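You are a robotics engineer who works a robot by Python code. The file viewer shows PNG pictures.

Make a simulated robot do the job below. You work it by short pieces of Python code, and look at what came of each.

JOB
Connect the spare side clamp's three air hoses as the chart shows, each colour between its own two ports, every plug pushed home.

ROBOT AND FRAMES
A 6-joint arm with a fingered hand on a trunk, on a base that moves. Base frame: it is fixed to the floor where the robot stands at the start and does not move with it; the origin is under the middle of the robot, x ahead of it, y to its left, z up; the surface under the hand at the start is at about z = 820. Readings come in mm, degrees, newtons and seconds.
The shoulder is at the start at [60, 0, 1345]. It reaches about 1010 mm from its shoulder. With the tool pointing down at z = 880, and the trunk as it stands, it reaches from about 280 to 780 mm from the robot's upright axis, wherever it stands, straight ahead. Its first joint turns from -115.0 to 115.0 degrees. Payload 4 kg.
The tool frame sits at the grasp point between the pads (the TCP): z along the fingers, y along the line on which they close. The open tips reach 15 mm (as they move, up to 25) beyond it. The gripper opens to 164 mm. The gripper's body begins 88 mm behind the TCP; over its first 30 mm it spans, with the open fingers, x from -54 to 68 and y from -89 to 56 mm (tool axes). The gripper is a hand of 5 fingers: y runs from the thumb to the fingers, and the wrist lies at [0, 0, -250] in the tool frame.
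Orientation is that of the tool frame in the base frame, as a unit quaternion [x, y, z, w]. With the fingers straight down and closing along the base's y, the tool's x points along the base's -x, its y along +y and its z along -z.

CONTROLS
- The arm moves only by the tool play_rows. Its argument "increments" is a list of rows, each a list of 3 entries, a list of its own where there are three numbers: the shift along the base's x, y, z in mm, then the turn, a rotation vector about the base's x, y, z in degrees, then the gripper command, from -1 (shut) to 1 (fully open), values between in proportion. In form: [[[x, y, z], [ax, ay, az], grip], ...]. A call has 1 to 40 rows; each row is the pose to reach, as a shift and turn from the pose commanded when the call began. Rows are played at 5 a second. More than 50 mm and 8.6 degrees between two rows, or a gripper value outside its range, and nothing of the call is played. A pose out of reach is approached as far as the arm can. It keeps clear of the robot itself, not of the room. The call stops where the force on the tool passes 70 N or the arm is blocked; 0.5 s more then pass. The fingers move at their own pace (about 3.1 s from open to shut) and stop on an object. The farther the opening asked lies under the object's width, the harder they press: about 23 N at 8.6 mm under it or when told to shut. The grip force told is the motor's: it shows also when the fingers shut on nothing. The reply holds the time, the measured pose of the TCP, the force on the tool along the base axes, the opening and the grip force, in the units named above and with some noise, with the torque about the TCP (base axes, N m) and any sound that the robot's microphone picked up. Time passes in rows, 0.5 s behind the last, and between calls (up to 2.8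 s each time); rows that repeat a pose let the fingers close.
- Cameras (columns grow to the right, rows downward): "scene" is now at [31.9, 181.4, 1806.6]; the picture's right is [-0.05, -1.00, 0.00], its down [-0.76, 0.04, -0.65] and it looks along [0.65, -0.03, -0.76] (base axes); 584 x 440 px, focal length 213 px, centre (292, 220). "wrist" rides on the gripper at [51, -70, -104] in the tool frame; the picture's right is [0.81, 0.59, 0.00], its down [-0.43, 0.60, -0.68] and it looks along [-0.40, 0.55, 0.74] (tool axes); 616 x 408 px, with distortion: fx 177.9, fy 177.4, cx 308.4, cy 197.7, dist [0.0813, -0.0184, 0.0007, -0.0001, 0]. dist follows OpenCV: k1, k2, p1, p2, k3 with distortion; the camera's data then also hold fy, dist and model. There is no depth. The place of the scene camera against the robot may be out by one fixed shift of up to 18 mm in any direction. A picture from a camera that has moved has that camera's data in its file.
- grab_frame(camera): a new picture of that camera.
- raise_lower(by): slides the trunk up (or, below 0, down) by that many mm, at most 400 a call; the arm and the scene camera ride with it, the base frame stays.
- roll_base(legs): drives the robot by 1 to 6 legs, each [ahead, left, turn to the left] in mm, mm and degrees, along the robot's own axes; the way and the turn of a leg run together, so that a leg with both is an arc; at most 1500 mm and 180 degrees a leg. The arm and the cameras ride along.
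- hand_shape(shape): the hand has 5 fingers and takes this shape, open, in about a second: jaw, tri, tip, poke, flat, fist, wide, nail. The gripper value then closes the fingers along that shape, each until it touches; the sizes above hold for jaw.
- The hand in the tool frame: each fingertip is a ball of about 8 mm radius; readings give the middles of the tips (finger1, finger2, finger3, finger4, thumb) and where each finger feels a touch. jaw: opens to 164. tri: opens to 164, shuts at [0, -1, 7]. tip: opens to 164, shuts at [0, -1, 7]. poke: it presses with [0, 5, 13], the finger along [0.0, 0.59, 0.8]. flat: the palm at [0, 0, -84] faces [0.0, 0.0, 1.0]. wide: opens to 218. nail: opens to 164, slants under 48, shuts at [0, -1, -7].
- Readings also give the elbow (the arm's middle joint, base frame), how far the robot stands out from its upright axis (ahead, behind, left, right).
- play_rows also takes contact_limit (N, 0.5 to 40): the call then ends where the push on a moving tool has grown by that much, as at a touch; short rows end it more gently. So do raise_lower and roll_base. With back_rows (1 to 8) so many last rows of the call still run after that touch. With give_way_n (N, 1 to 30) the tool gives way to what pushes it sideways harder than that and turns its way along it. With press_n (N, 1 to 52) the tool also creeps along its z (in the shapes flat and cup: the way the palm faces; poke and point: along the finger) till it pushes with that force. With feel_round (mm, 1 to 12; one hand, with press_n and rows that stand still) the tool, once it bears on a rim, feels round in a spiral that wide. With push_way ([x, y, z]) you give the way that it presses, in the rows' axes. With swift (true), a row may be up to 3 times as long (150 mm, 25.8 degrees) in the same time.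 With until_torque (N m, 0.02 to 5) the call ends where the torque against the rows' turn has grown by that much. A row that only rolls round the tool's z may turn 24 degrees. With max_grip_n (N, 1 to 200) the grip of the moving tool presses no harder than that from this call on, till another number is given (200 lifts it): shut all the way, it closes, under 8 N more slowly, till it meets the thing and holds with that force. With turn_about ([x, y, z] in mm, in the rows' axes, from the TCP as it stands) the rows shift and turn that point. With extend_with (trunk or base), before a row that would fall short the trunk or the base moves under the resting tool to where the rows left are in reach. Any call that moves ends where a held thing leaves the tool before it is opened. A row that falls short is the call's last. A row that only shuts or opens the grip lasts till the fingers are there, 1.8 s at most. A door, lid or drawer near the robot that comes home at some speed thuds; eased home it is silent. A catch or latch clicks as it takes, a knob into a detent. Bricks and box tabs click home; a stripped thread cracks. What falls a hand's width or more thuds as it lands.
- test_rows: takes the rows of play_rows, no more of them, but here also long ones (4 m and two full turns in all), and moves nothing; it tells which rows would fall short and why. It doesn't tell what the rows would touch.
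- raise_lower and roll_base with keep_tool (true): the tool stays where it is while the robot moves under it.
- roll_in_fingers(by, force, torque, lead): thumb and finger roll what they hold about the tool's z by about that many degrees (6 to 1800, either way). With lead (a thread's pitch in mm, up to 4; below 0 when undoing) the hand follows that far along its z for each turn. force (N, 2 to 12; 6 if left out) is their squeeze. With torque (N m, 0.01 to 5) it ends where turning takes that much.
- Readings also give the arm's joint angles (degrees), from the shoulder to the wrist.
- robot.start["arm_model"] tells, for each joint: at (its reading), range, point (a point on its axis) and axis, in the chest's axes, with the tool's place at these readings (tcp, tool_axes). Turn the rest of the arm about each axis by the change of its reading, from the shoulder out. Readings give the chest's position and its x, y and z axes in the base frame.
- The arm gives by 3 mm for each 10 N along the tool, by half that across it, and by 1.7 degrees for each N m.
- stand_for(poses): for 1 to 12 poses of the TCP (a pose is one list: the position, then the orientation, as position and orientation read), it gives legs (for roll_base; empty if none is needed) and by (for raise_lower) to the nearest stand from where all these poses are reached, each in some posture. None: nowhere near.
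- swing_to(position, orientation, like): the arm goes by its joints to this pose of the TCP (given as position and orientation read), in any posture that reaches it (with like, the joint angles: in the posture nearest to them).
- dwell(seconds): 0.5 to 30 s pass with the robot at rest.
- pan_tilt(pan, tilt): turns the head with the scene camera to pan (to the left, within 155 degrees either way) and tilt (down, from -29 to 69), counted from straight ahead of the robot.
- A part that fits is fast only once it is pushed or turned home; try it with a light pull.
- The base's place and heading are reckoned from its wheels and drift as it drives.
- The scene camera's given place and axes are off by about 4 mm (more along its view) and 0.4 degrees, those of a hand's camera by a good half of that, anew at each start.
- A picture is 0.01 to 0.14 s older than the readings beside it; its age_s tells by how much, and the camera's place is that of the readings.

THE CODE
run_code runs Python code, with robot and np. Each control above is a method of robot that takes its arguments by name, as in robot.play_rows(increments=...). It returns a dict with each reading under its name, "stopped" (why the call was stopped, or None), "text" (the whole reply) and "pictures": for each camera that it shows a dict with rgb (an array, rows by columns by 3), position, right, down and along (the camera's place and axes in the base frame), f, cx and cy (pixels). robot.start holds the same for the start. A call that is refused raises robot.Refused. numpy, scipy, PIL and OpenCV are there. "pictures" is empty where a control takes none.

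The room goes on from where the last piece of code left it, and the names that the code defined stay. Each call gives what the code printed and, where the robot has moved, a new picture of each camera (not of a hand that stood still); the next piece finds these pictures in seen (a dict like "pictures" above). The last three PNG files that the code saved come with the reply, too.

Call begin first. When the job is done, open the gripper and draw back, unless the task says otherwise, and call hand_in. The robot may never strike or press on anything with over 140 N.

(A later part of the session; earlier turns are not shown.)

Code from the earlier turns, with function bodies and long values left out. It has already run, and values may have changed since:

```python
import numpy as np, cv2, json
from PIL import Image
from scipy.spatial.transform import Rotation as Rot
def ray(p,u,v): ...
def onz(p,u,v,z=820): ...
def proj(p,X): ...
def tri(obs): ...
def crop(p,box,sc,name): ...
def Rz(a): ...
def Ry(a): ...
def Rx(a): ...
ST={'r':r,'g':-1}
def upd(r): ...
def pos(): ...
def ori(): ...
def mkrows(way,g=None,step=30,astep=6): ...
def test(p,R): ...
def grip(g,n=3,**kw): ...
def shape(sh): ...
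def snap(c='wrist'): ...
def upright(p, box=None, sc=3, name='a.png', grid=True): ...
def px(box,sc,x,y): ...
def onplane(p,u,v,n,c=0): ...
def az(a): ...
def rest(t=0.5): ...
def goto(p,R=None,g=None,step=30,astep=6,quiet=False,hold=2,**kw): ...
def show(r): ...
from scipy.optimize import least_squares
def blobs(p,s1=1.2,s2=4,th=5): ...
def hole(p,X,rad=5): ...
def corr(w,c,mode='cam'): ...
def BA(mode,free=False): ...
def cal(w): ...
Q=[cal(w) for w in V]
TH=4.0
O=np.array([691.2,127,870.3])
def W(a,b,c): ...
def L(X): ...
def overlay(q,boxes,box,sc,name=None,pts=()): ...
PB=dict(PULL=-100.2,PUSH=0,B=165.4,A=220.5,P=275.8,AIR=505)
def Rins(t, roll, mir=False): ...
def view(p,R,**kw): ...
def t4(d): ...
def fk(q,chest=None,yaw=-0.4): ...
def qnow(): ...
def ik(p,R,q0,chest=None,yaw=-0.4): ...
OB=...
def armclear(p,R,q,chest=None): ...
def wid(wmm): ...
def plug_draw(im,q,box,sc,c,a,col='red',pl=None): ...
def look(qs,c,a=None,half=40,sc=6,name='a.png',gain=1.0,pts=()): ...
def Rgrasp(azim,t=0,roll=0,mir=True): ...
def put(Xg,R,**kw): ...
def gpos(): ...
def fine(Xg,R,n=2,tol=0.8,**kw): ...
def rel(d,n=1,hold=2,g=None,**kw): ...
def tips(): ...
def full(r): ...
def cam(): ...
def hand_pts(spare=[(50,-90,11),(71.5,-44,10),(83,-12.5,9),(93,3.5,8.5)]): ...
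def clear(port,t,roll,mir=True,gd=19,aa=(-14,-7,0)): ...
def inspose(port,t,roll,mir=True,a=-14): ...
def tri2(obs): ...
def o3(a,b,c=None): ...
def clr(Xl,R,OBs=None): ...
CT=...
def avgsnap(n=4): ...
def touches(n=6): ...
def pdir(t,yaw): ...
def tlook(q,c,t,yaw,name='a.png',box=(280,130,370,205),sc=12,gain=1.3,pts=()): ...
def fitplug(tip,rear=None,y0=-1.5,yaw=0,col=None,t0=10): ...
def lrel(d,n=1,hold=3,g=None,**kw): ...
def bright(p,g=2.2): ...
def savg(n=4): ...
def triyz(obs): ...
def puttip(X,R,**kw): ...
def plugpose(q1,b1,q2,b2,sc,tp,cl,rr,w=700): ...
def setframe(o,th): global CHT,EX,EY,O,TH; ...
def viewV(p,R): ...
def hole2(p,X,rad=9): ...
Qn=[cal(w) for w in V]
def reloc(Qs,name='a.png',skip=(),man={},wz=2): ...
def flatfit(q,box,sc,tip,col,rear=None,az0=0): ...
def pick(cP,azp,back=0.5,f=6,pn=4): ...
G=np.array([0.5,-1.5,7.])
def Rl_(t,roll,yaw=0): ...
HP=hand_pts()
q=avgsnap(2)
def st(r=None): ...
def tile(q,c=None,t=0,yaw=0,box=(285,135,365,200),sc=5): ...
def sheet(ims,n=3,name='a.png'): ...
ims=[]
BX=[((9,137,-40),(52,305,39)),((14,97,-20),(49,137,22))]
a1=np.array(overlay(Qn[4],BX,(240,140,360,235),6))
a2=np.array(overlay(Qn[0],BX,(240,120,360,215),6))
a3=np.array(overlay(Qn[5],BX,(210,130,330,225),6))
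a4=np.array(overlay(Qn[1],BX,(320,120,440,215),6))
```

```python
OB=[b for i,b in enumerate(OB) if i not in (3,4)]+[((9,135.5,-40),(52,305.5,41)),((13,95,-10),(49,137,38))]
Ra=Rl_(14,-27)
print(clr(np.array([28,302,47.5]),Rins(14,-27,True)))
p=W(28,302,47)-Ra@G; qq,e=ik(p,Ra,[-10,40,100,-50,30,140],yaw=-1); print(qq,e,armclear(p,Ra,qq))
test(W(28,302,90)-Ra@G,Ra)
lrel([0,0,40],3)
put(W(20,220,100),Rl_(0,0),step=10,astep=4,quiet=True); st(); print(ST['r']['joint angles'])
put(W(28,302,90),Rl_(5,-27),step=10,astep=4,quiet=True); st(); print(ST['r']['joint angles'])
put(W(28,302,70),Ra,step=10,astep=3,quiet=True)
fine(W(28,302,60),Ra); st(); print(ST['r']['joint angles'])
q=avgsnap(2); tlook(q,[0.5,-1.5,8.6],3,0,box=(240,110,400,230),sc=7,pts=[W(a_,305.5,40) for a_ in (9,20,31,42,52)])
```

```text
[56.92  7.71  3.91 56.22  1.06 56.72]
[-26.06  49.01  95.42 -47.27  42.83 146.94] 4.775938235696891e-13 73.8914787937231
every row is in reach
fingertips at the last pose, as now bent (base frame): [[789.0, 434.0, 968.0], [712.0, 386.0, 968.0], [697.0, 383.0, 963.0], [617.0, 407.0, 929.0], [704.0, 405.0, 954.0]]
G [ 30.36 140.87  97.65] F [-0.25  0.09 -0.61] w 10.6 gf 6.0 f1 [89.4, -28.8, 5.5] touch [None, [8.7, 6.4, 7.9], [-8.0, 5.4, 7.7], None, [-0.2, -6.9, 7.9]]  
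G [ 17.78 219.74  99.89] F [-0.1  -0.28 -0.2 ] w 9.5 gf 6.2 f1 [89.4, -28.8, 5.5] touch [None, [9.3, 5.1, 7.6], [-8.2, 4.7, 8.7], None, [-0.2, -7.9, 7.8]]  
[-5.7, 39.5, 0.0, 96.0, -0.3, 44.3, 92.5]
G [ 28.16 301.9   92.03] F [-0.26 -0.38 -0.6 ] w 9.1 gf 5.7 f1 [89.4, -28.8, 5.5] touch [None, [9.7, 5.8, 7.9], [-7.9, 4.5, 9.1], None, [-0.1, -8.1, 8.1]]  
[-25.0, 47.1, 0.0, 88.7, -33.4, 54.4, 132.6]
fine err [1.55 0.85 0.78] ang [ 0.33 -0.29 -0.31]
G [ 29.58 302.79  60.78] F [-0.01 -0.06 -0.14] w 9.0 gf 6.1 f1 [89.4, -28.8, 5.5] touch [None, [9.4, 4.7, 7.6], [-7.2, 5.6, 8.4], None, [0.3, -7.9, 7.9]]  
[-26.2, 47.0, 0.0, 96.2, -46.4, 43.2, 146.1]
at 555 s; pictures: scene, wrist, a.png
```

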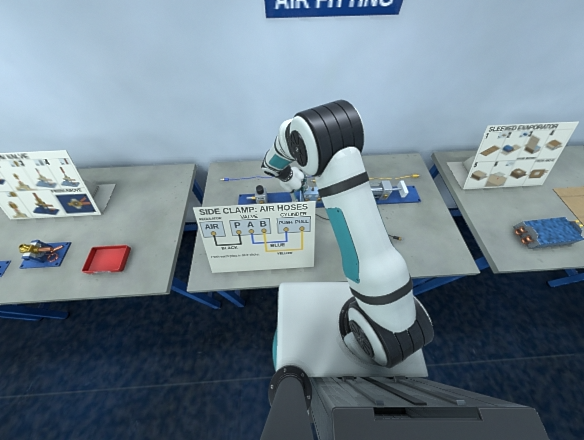

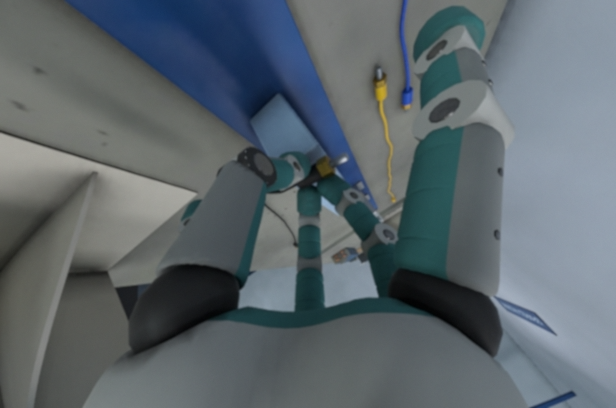

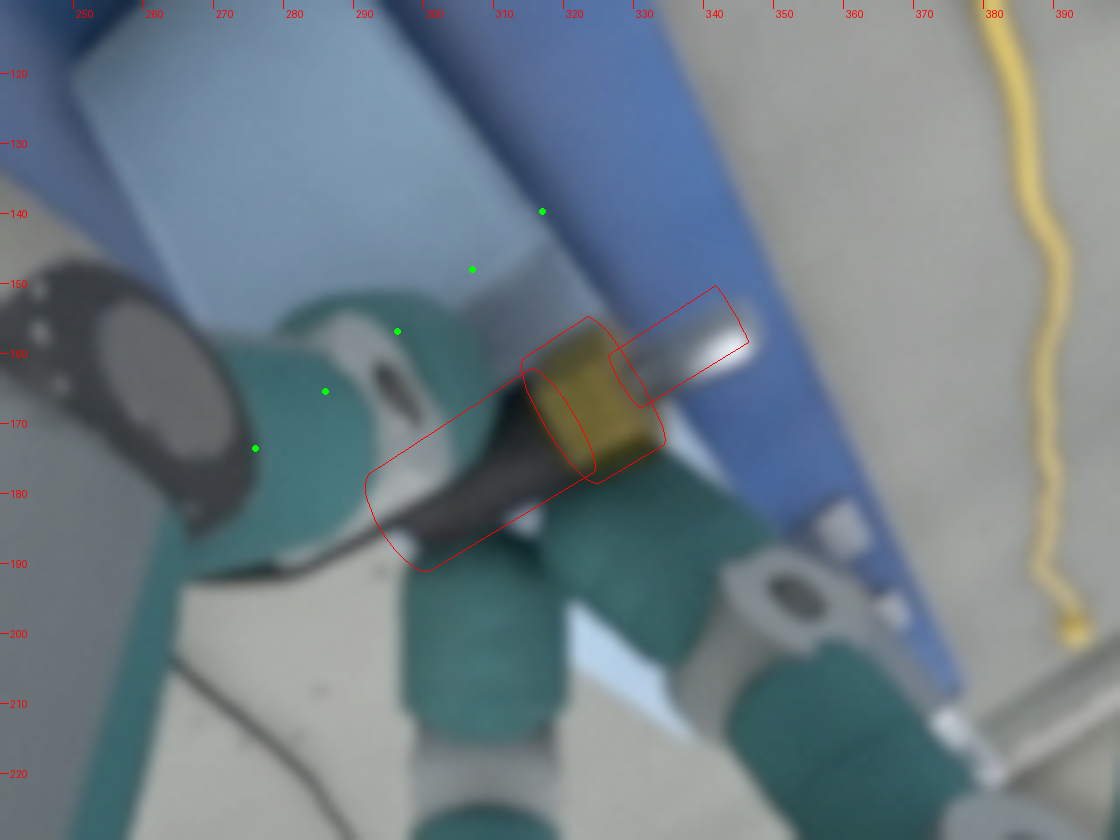

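```python
BX=[((9,135.5,-40),(52,305.5,41))]
a1=np.array(overlay(Qn[5],BX,(300,185,380,265),7)); a2=np.array(overlay(q,BX,(240,90,320,170),7))
o_,t_=O.copy(),TH; setframe([691.2,127,870.3],4.0)
a3=np.array(overlay(Q[0],BX,(360,150,440,230),7)); a4=np.array(overlay(Q[1],BX,(305,190,385,270),7))
setframe(o_,t_); sheet([a1,a2,a3,a4],2)
```

```text
at 555 s; pictures: a.png
```

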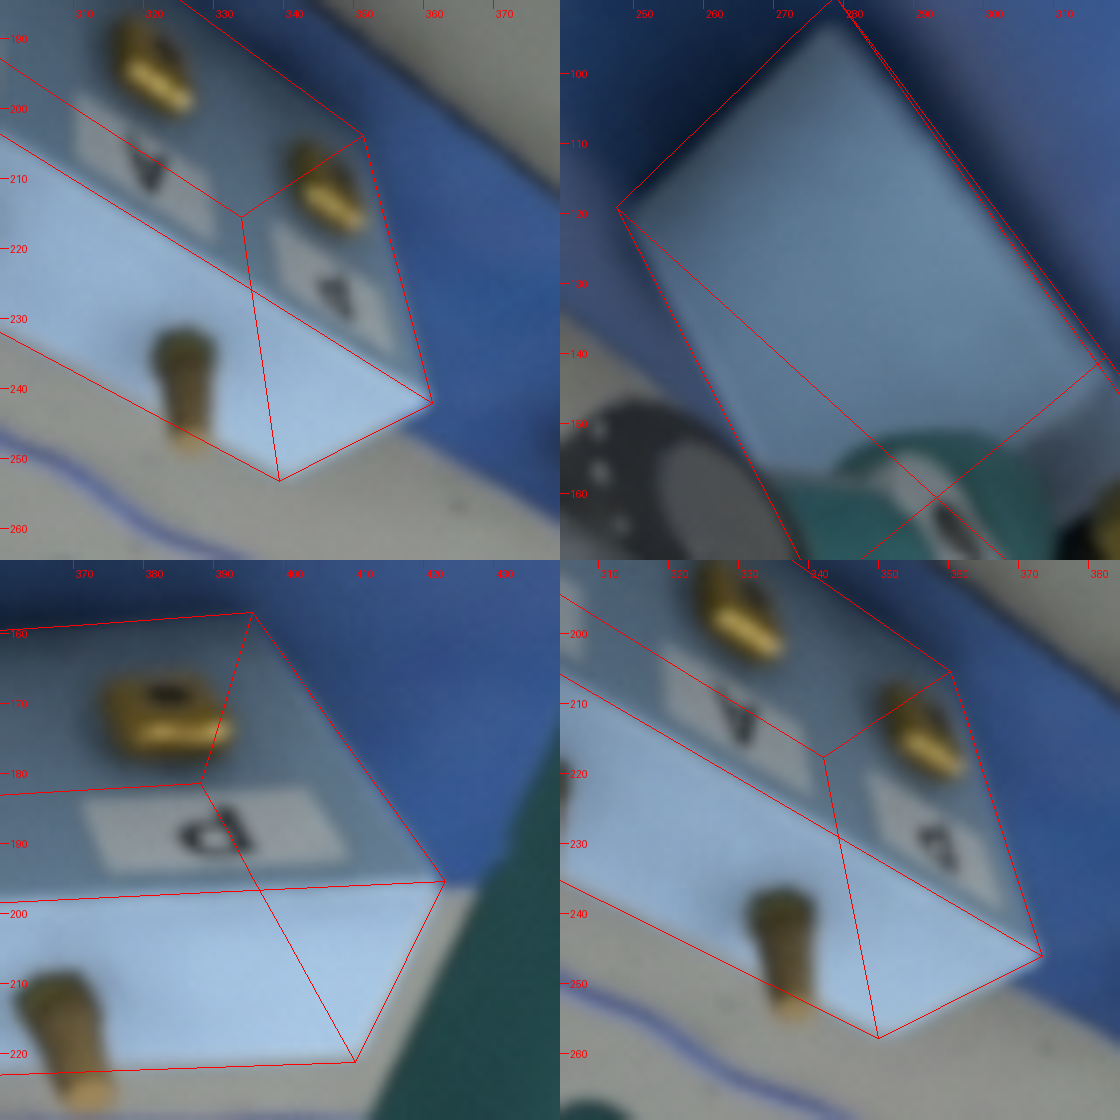

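```python
lrel([-1.5,1,-5],2); ims=[]
for i in range(9):
    r=lrel([0,0,-1.3],2,hold=5); ims.append(tile(snap(),[0.5,-1.5,7],14))
    if r['stopped'] or abs(r['mean force'][2])>6: break
sheet(ims)
```

```text
G [ 29.02 303.81  54.88] F [ 0.25  0.01 -0.4 ] w 9.0 gf 6.3 f1 [89.4, -28.8, 5.5] touch [None, [8.7, 5.0, 7.7], [-7.8, 5.3, 8.9], None, [-0.5, -7.6, 7.8]]  
G [ 27.81 303.46  53.78] F [ 0.18  0.1  -0.19] w 9.0 gf 6.0 f1 [89.4, -28.8, 5.5] touch [None, [9.0, 5.6, 8.3], [-8.3, 4.4, 9.8], None, [-0.4, -7.9, 8.1]]  
G [ 26.94 304.2   52.98] F [ 0.12 -0.34  0.72] w 9.1 gf 6.1 f1 [89.4, -28.8, 5.5] touch [None, [8.9, 4.8, 8.2], [-6.8, 4.7, 8.3], None, [0.2, -8.1, 7.8]]  
G [ 27.21 303.58  51.48] F [-0.2  -0.47  2.71] w 10.1 gf 5.8 f1 [89.4, -28.8, 5.5] touch [None, [7.7, 5.8, 8.0], [-7.3, 5.3, 8.7], None, [-0.4, -7.9, 7.9]]  
G [ 28.15 304.45  52.48] F [ 0.34 -0.45  4.37] w 10.2 gf 6.2 f1 [89.4, -28.8, 5.5] touch [None, [8.0, 5.5, 8.5], [-7.1, 6.1, 7.4], None, [-0.2, -7.6, 8.2]]  
G [ 28.46 304.74  52.08] F [ 0.03 -0.66  5.76] w 10.2 gf 6.2 f1 [89.4, -28.8, 5.5] touch [None, [7.4, 4.8, 9.0], [-7.0, 6.5, 6.7], None, [-0.5, -6.5, 7.7]]  
G [ 28.88 305.32  50.68] F [ 0.74 -0.78  8.8 ] w 10.8 gf 5.8 f1 [89.4, -28.8, 5.5] touch [None, [8.3, 6.7, 8.0], [-6.5, 6.1, 7.0], None, [0.0, -7.3, 7.0]]
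at 567 s; pictures: scene, wrist, a.png
```

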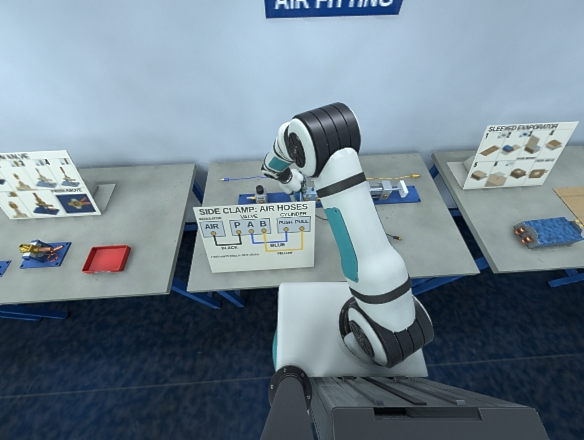

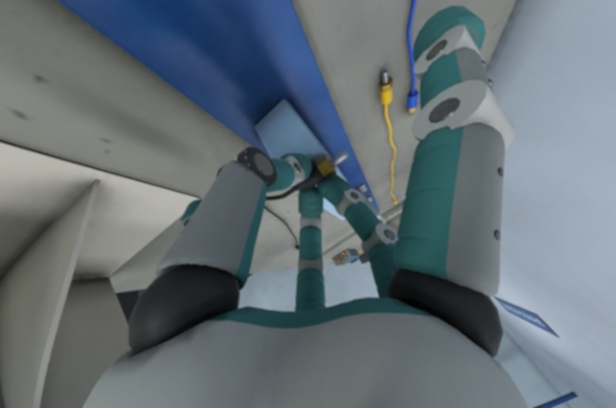

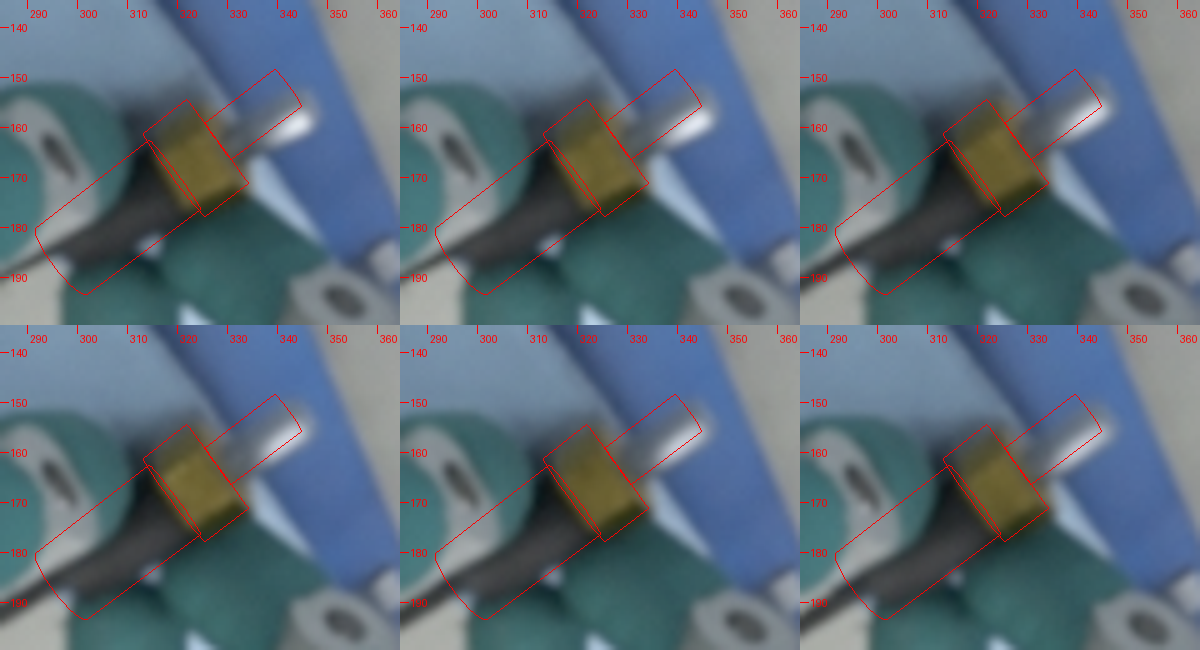

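```python
ims=[]
for f in (4,2.5,1.5):
    r=grip(-1,6,max_grip_n=f); st(r); print(r['fingertips']); ims.append(tile(snap(),[0.5,-1.5,7],14))
sheet(ims)
```

```text
G [ 28.99 305.42  50.58] F [ 0.52 -0.82  8.16] w 10.9 gf 4.2 f1 [97.3, -30.7, 1.1] touch [None, [7.6, 5.0, 7.8], [-7.5, 6.8, 6.6], None, [0.1, -6.2, 8.5]]  
[[97.3, -30.7, 1.1], [8.2, 12.1, 7.4], [-7.5, 12.4, 7.0], [-96.3, -31.6, 0.6], [-0.9, -13.1, 7.1]]
G [ 28.79 305.52  50.48] F [ 0.67 -0.65  7.51] w 10.2 gf 2.5 f1 [103.5, -33.6, -3.2] touch [None, [8.5, 5.5, 8.5], [-7.2, 6.3, 6.2], None, [0.1, -7.5, 8.6]]  
[[103.5, -33.6, -3.2], [8.2, 12.1, 7.4], [-7.5, 12.4, 7.0], [-103.8, -33.5, -3.6], [-0.9, -13.1, 7.1]]
G [ 28.32 303.64  50.08] F [ 0.84 -0.13  6.73] w 10.0 gf 1.5 f1 [107.9, -35.6, -6.7] touch [None, [8.3, 6.3, 8.1], [-6.6, 6.6, 8.1], None, [0.4, -6.8, 7.6]]  
[[107.9, -35.6, -6.7], [8.2, 12.1, 7.4], [-6.5, 14.1, 7.0], [-106.6, -33.8, -6.3], [-0.9, -13.1, 7.1]]
at 571 s; pictures: scene, wrist, a.png
```

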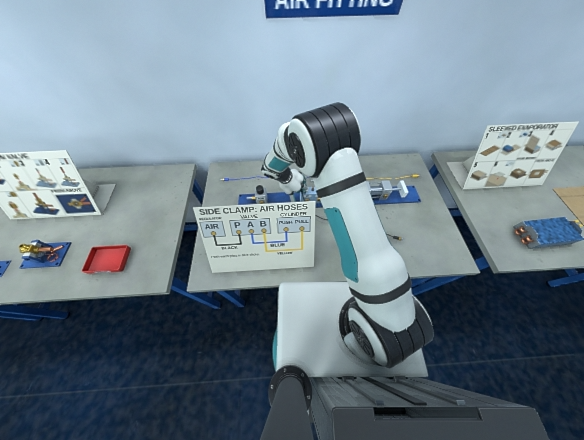

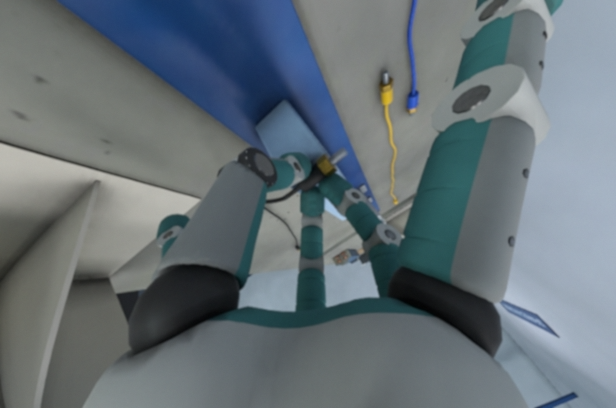

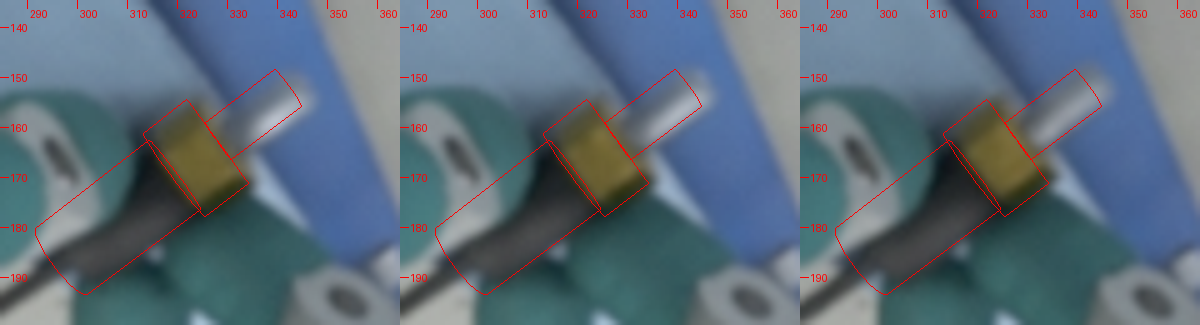

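```python
r=lrel([0,0,1.2],1,hold=3,max_grip_n=6)
r=lrel([0,0,20],5); print(touches(5))
q=avgsnap(3); tlook(q,[0.8,-1.3,8],12,0)
```

```text
G [ 28.5  303.13  50.38] F [ 1.59 -0.6   4.91] w 10.2 gf 5.8 f1 [93.3, -29.6, 3.0] touch [None, [6.9, 6.1, 7.0], [-7.2, 6.1, 7.3], None, [-0.4, -7.4, 7.6]]  
G [ 26.28 302.82  69.58] F [-0.09 -0.08 -0.49] w 9.8 gf 6.4 f1 [89.9, -30.0, 4.8] touch [None, [8.0, 5.3, 7.9], [-8.3, 4.4, 8.8], None, [0.2, -8.9, 8.0]]  
[[ 8.52  5.08  8.02]
 [-7.98  4.22  7.94]
 [ 0.3  -8.96  8.04]]
at 576 s; pictures: scene, wrist, a.png
```

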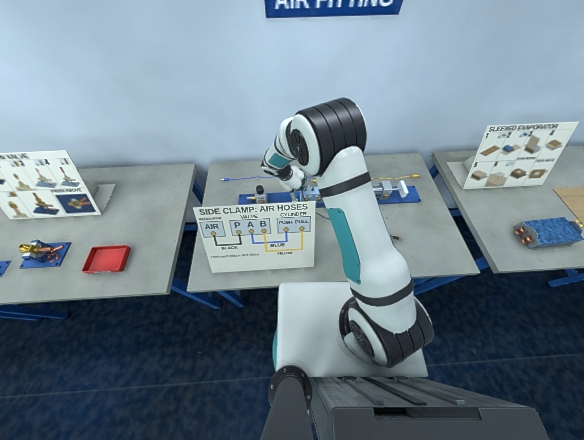

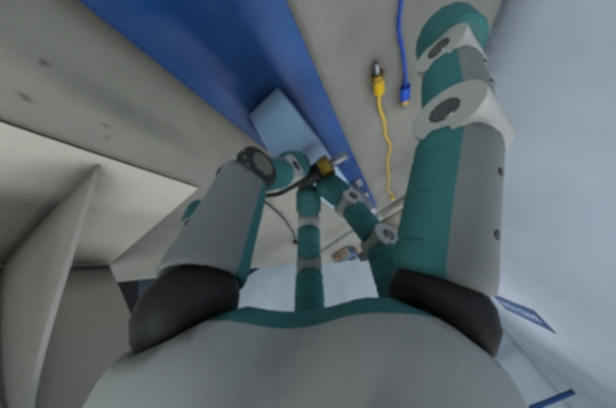

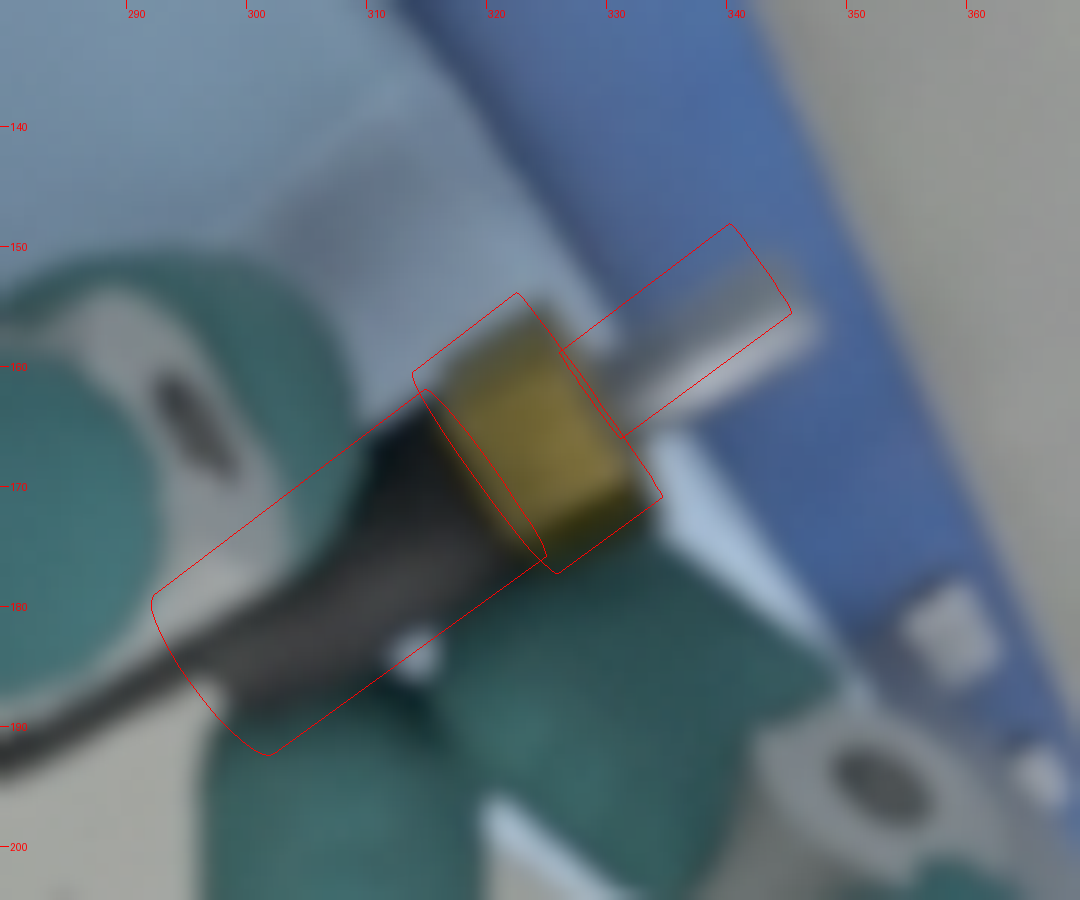

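```python
cT,tT=fitplug((345.3,154.3),(295,185),y0=-2.1,yaw=3,col=(324.7,166),t0=5)
tlook(q,cT,tT,3)
def Rfor(aT,roll,up=0,side=0):
    # hand orientation (local frame) that lays the plug axis aT (tool) along +a, raised by up degrees
    t=np.degrees(np.arcsin(aT[2])); yw=np.degrees(np.arctan2(aT[1],aT[0]))
    return Rz(side)@Ry(-up)@Rins(t,roll,True)@Rz(-yw)
def clrp(R,cT,port,aa=(-14,-7,0),HPx=None,aT=None):
    H=HP if HPx is None else HPx; out=np.full(6,99.)
    for a_ in aa:
        X=(H[:,:3]-(cT+19*aT))@R.T+[a_,PB[port],0]
        for lo,hi in OB:
            d=np.linalg.norm(np.maximum(np.maximum(np.array(lo)-X,X-np.array(hi)),0),axis=1)-H[:,3]
            for k in range(6): out[k]=min(out[k],d[H[:,4]==k].min())
    return out
HPm=hand_pts([(50,-90,11),(76,-46,10),(91,-16,9),(102,0,8.5)])
aT=pdir(tT,3)
for ro in (-10,-15,-20,-25,-30):
    for up in (0,4):
        R=Rfor(aT,ro,up); Rw=Rz(TH)@R; p=W(-16,PB['AIR'],0)-Rw@(cT+19*aT); qq,e=ik(p,Rw,[-40,50,80,-40,50,150],yaw=-1)
        print(ro,up,R@aT,clrp(R,cT,'AIR',aT=aT)[:2],clrp(R,cT,'AIR',HPx=HPm,aT=aT)[:2],qq.round(0),round(e,1),armclear(p,Rw,qq).round(0))
```

```text
c [ 1.29 -2.1   7.33] t 8.1 tip [31.94 -0.49 11.69] res [-0.92  0.14  1.19 -0.49  0.49  0.5   0.08]
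-10 0 [ 1. -0.  0.] [-1.57 -1.  ] [ 1.24 -1.  ] [-38.  54.  89. -21.  38. 138.] 0.0 38.0
-10 4 [ 1.   -0.    0.07] [-1.57  2.11] [1.38 2.11] [-39.  53.  92. -28.  34. 146.] 0.0 21.0
-15 0 [ 1. -0.  0.] [-1.78 -0.73] [ 4.44 -0.73] [-40.  56.  86. -25.  44. 141.] 0.0 34.0
-15 4 [ 1.   -0.    0.07] [0.35 2.46] [4.44 2.46] [-41.  55.  89. -31.  40. 148.] 0.0 19.0
-20 0 [ 1. -0.  0.] [-3.71 -0.32] [ 4.   -0.32] [-42.  58.  82. -28.  49. 144.] 0.0 29.0
-20 4 [ 1.   -0.    0.07] [-1.55  2.88] [5.82 2.88] [-43.  57.  85. -33.  46. 150.] 0.0 15.0
-25 0 [ 1. -0.  0.] [-5.63  0.06] [1.63 0.06] [-43.  61.  78. -30.  55. 146.] 0.0 23.0
-25 4 [ 1.   -0.    0.07] [-3.5   3.26] [3.93 3.26] [-44.  60.  81. -35.  52. 152.] 0.0 10.0
-30 0 [ 1. -0.  0.] [-7.79  0.28] [-0.85  0.28] [-44.  64.  74. -32.  61. 147.] 0.0 16.0
-30 4 [ 1.   -0.    0.07] [-5.58  3.48] [1.47 3.48] [-45.  63.  77. -36.  58. 152.] 0.0 3.0
at 576 s; pictures: a.png
```

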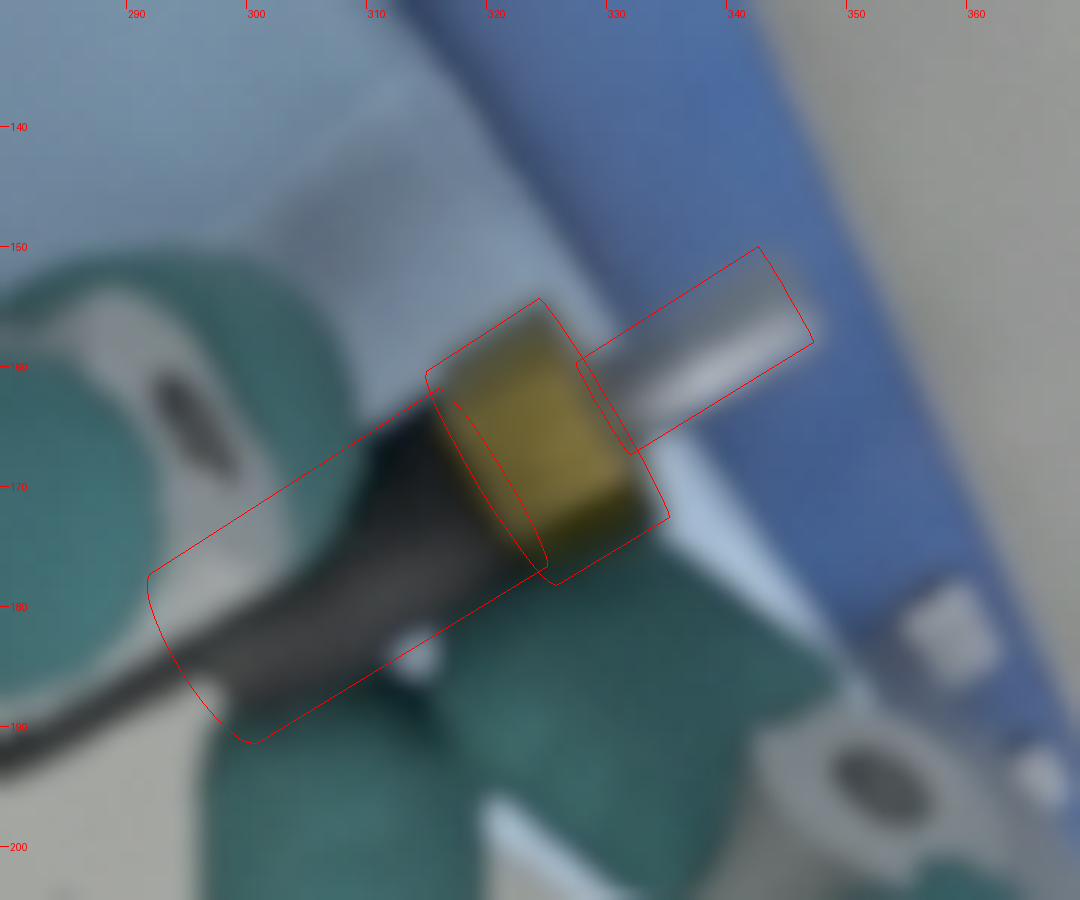

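```python
def tipT(): return cT+31.5*aT
def tipL(): return L(pos()+ori()@tipT())
def puttipL(Xl,Rloc,**kw):
    Rw=Rz(TH)@Rloc; return goto(W(*Xl)-Rw@tipT(),Rw,**kw)
def chk(Xl,Rloc):
    Rw=Rz(TH)@Rloc; p=W(*Xl)-Rw@tipT(); qq,e=ik(p,Rw,qnow(),yaw=-1); return round(float(armclear(p,Rw,qq))),round(e,1),qq.round(0)
RA=Rfor(aT,-14,3)
for X in ([10,330,100],[5,400,100],[0,500,100],[-5,498,50],[-6,495,10],[-6,490.5,0]): print(X,chk(X,RA))
lrel([0,0,30],3)
puttipL([10,330,100],RA,step=10,astep=3,quiet=True)
puttipL([-2,499,100],RA,step=10,quiet=True); st()
puttipL([-6,498,30],RA,step=8,quiet=True,contact_limit=4); st()
rest(.8); print(tipL())
q=avgsnap(2); tlook(q,cT,tT,3,box=(280,70,440,210),sc=7,pts=[W(0,490.5,0)])
Se=savg(1); upright(Se,(160,80,360,260),5,'b.png')
```

```text
[10, 330, 100] (35, np.float64(0.0), array([-25.,  35., 107., -30.,  36., 132.]))
[5, 400, 100] (42, np.float64(0.0), array([-32.,  38., 101., -28.,  41., 136.]))
[0, 500, 100] (37, np.float64(0.0), array([-41.,  44.,  90., -24.,  48., 141.]))
[-5, 498, 50] (42, np.float64(0.0), array([-41.,  49.,  90., -26.,  44., 144.]))
[-6, 495, 10] (26, np.float64(0.0), array([-41.,  54.,  89., -28.,  41., 146.]))
[-6, 490.5, 0] (21, np.float64(0.0), array([-41.,  55.,  89., -29.,  40., 146.]))
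G [ 26.9  303.19  98.38] F [-0.01  0.04  0.14] w 9.8 gf 5.9 f1 [89.9, -30.0, 4.8] touch [None, [8.3, 5.2, 8.3], [-8.2, 4.4, 7.4], None, [-0.7, -8.7, 8.3]]  
G [-35.4  498.67  97.55] F [ 0.06  0.3  -0.05] w 9.6 gf 5.8 f1 [89.9, -30.0, 4.8] touch [None, [9.2, 5.2, 8.6], [-8.7, 4.2, 7.8], None, [0.2, -8.0, 7.5]]  
G [-37.66 497.56  29.24] F [-0.03 -0.21  0.2 ] w 8.8 gf 5.7 f1 [89.9, -30.0, 4.8] touch [None, [7.9, 4.9, 9.1], [-8.4, 5.2, 7.6], None, [-0.8, -7.9, 8.0]]  
[ -5.4  497.93  30.59]
at 587 s; pictures: scene, wrist, a.png, b.png
```

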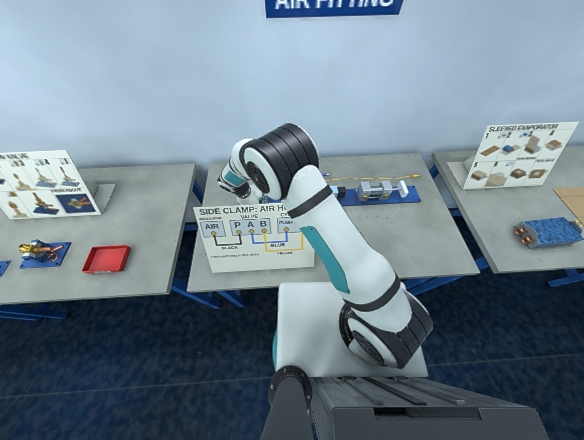

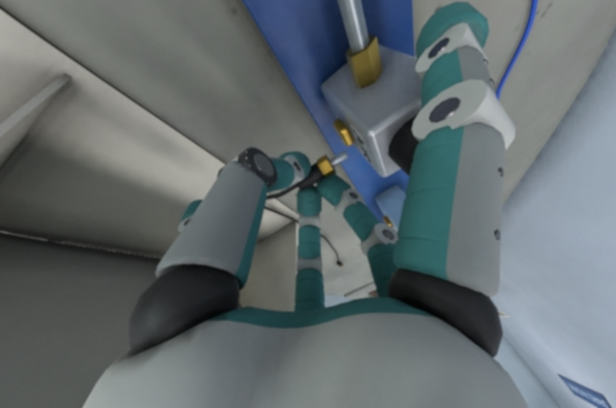

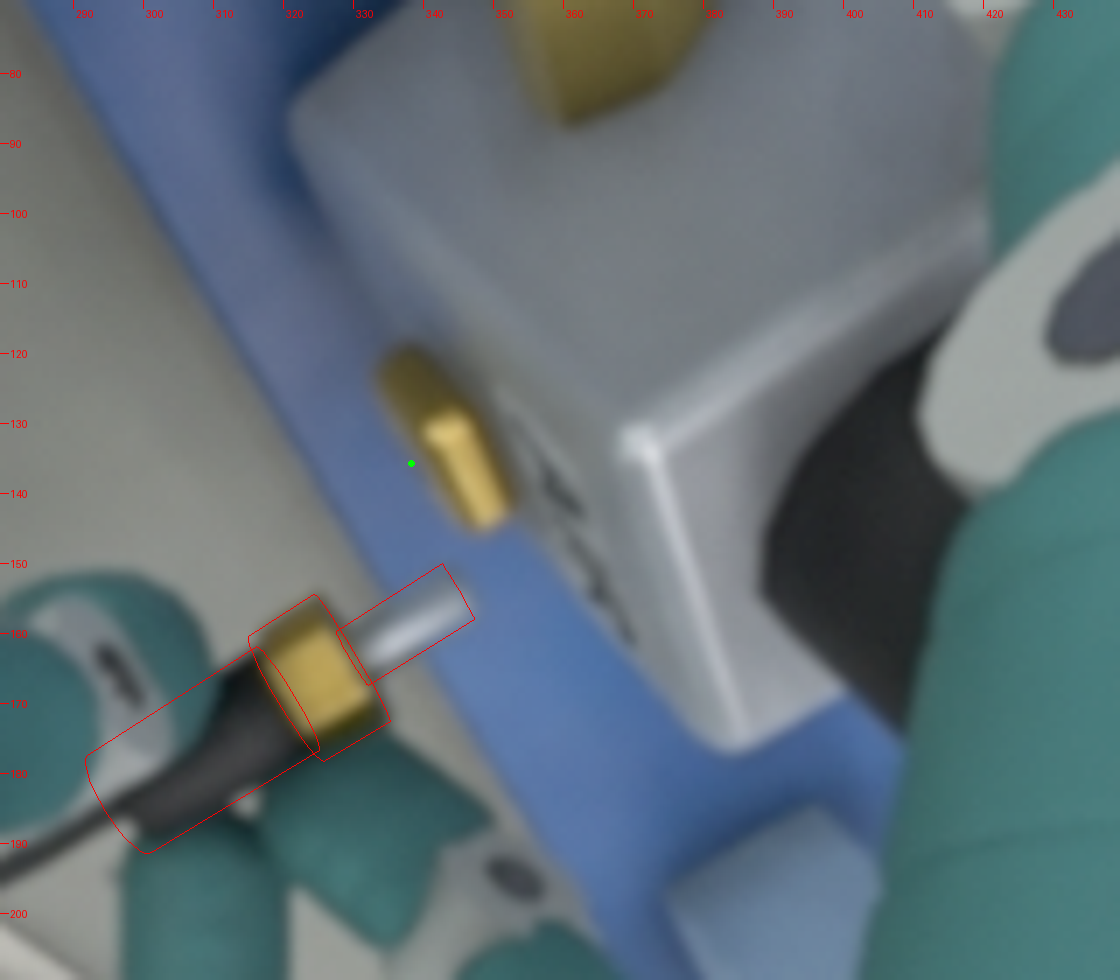

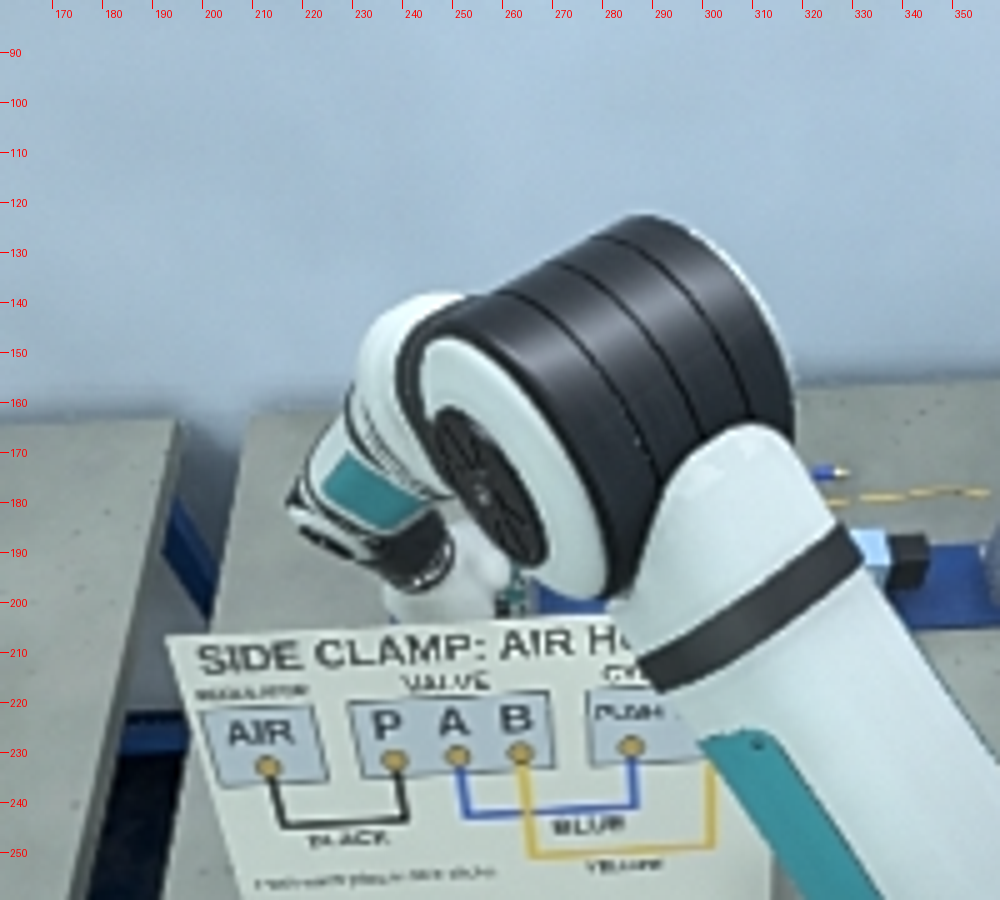

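```python
bx=(280,70)
def pnp(q,obs,sig=(2,2,1.5)):
    def f(d): return np.concatenate([(proj(q,W(*(np.array(X)+d)))[0]-uv)/0.6 for X,uv in obs]+[d/np.array(sig)])
    o=least_squares(f,np.zeros(3)); print('shift',o.x,'res px',o.fun[:-3]*.6); return o.x
d=pnp(q,[((10,515,44),px(bx,7,640,440)),((10,466,44),px(bx,7,735,745)),((9.5,515,-40),px(bx,7,288,115))])
overlay(q,[(np.array((9,465.5,-40))+d,np.array((59,515.5,45))+d),(np.array((0,481.5,-9))+d,np.array((9,499.5,9))+d)],(300,70,420,190),9,'a.png')
```

```text
shift [ 1.9  -2.35 -1.96] res px [-0.97  0.15  0.38  1.05  0.9  -1.16]
at 587 s; pictures: a.png
```

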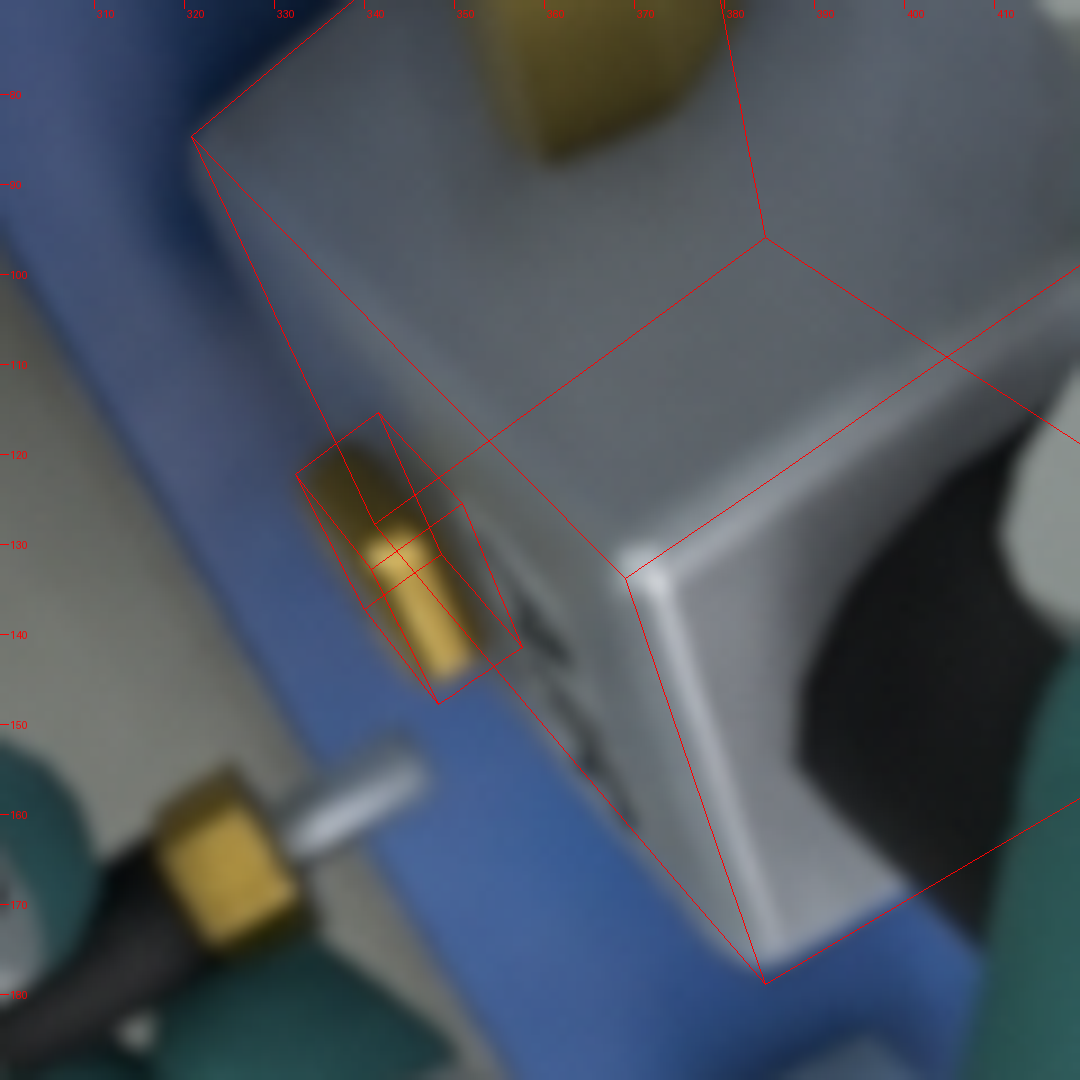

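```python
def finetip(Xl,Rloc,n=2,tol=0.9,**kw):
    for i in range(n+1):
        rest(0.6); e=np.array(Xl)-tipL()
        if np.linalg.norm(e)<tol or i==n: break
        r=puttipL(Xl,Rloc,quiet=True,**kw)
        if r['stopped']: break
    print('tip',tipL(),'ang',np.degrees(Rot.from_matrix(ori()@(Rz(TH)@Rloc).T).as_rotvec()))
r=grip(-1,3,max_grip_n=4)
puttipL([-4,493,8],RA,step=4,quiet=True,contact_limit=2.5); st()
puttipL([-3.5,489.5,-0.5],RA,step=3,quiet=True,contact_limit=2.5); st()
rest(.8); print(tipL())
q=avgsnap(3); tlook(q,cT,tT,3,box=(305,120,385,190),sc=13,pts=[W(1.9,489.3,-0.5)])
```

```text
G [-34.08 492.11   7.54] F [-0.21  0.04 -0.5 ] w 9.3 gf 3.9 f1 [96.2, -30.5, 0.9] touch [None, [7.5, 4.6, 8.6], [-8.0, 4.9, 8.7], None, [-0.5, -8.2, 8.9]]  
G [-36.22 487.81  -1.55] F [ 0.22  0.03 -0.13] w 9.3 gf 3.8 f1 [96.7, -31.8, 0.7] touch [None, [8.1, 4.4, 8.9], [-7.3, 5.2, 8.4], None, [0.6, -8.0, 8.0]]  
[ -4.05 488.54  -0.29]
at 592 s; pictures: scene, wrist, a.png
```

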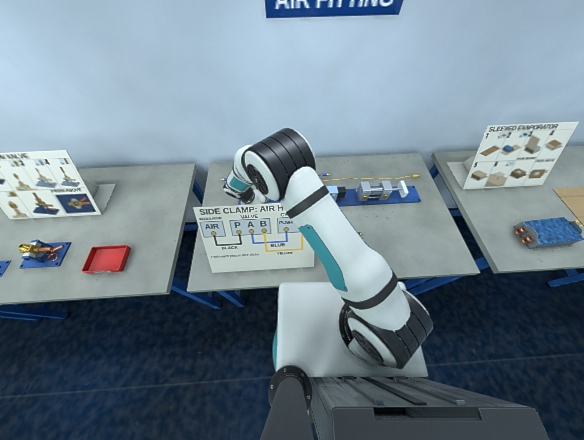

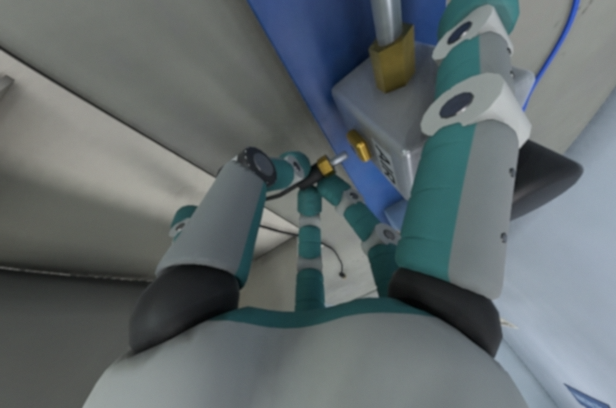

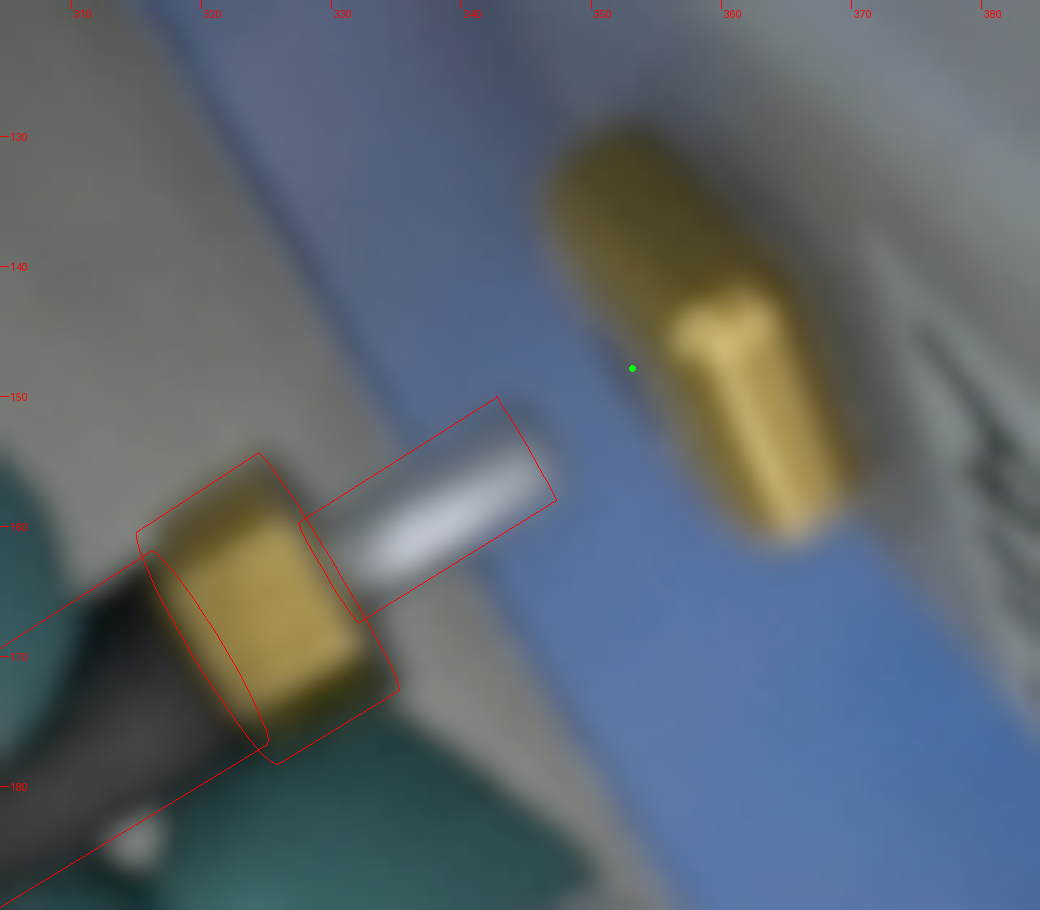

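```python
def tst(r=None):
    r=r or ST['r']; print('tip',tipL(),end=' '); st(r)
ims=[]
r=lrel([4,0,0],4,contact_limit=2); print(tipL()); ims.append(tile(snap(),box=(305,120,385,190),sc=6))
for i in range(3):
    r=lrel([2,0,0],3,hold=4,contact_limit=2); print(tipL()); ims.append(tile(snap(),box=(305,120,385,190),sc=6))
    if r['stopped']: break
sheet(ims,2)
```

```text
G [-32.03 487.55  -1.55] F [0.32 0.2  0.08] w 9.6 gf 3.6 f1 [96.7, -31.8, 0.7] touch [None, [7.7, 4.6, 7.7], [-7.9, 4.3, 8.1], None, [0.2, -7.8, 8.2]]  
[  0.24 488.27  -0.19]
G [-32.13 487.55  -2.85] F [-0.01 -0.2  -1.  ] w 9.6 gf 4.3 f1 [96.7, -31.8, 0.7] touch [None, [8.9, 4.6, 8.8], [-8.3, 4.9, 8.0], None, [0.0, -7.4, 8.1]] STOP stopped in row 4: the force on the tool changed by as much as was asked; the commanded pose now lies on the row's line, as far along as the tool got
[  0.14 488.27  -1.49]
at 595 s; pictures: scene, wrist, a.png
```

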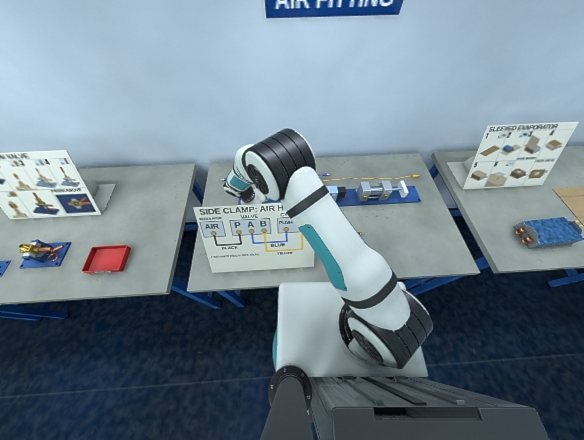

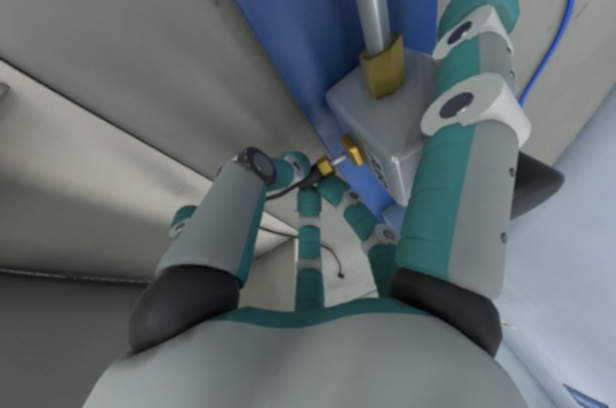

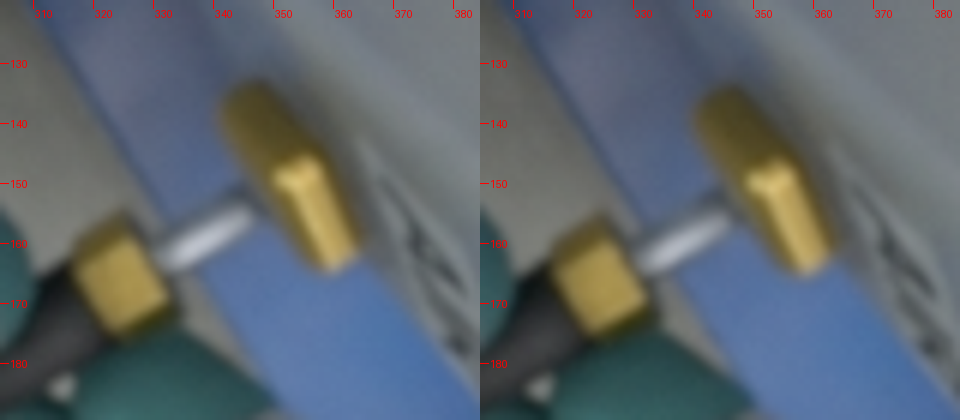

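```python
def Fl(r=None):
    r=r or ST['r']; return Rz(TH).T@np.array(r.get('mean force',r['force']))
def step(d,hold=5,**kw):
    d=Rz(TH)@np.array(d,float); rows=[[list(map(float,d)),[0,0,0],float(ST['g'])]]*(hold+1)
    upd(robot.play_rows(increments=rows,**kw)); txt=[l for l in ST['r']['text'].split('\n') if l.startswith('heard') or l.startswith('stopped')]
    r=rest(0.6); txt+=[l for l in r['text'].split('\n') if l.startswith('heard')]; t=r.get('touch')
    print('tip',tipL(),'F',Fl(),'gf',r['finger_force'],'w',r['gripper_width'],t,*txt); return r
ims=[]
for i in range(6):
    r=step([1,0,0],hold=2); ims.append(tile(snap(),box=(305,120,385,190),sc=6))
    if np.linalg.norm(Fl())>2.2: break
sheet(ims,3)
```

```text
tip [  0.33 488.16  -1.69] F [-2.52  0.1   0.16] gf 3.6 w 9.7 [None, [8.6, 4.7, 8.2], [-8.7, 5.6, 8.2], None, [0.1, -8.1, 7.4]]
at 597 s; pictures: scene, wrist, a.png
```

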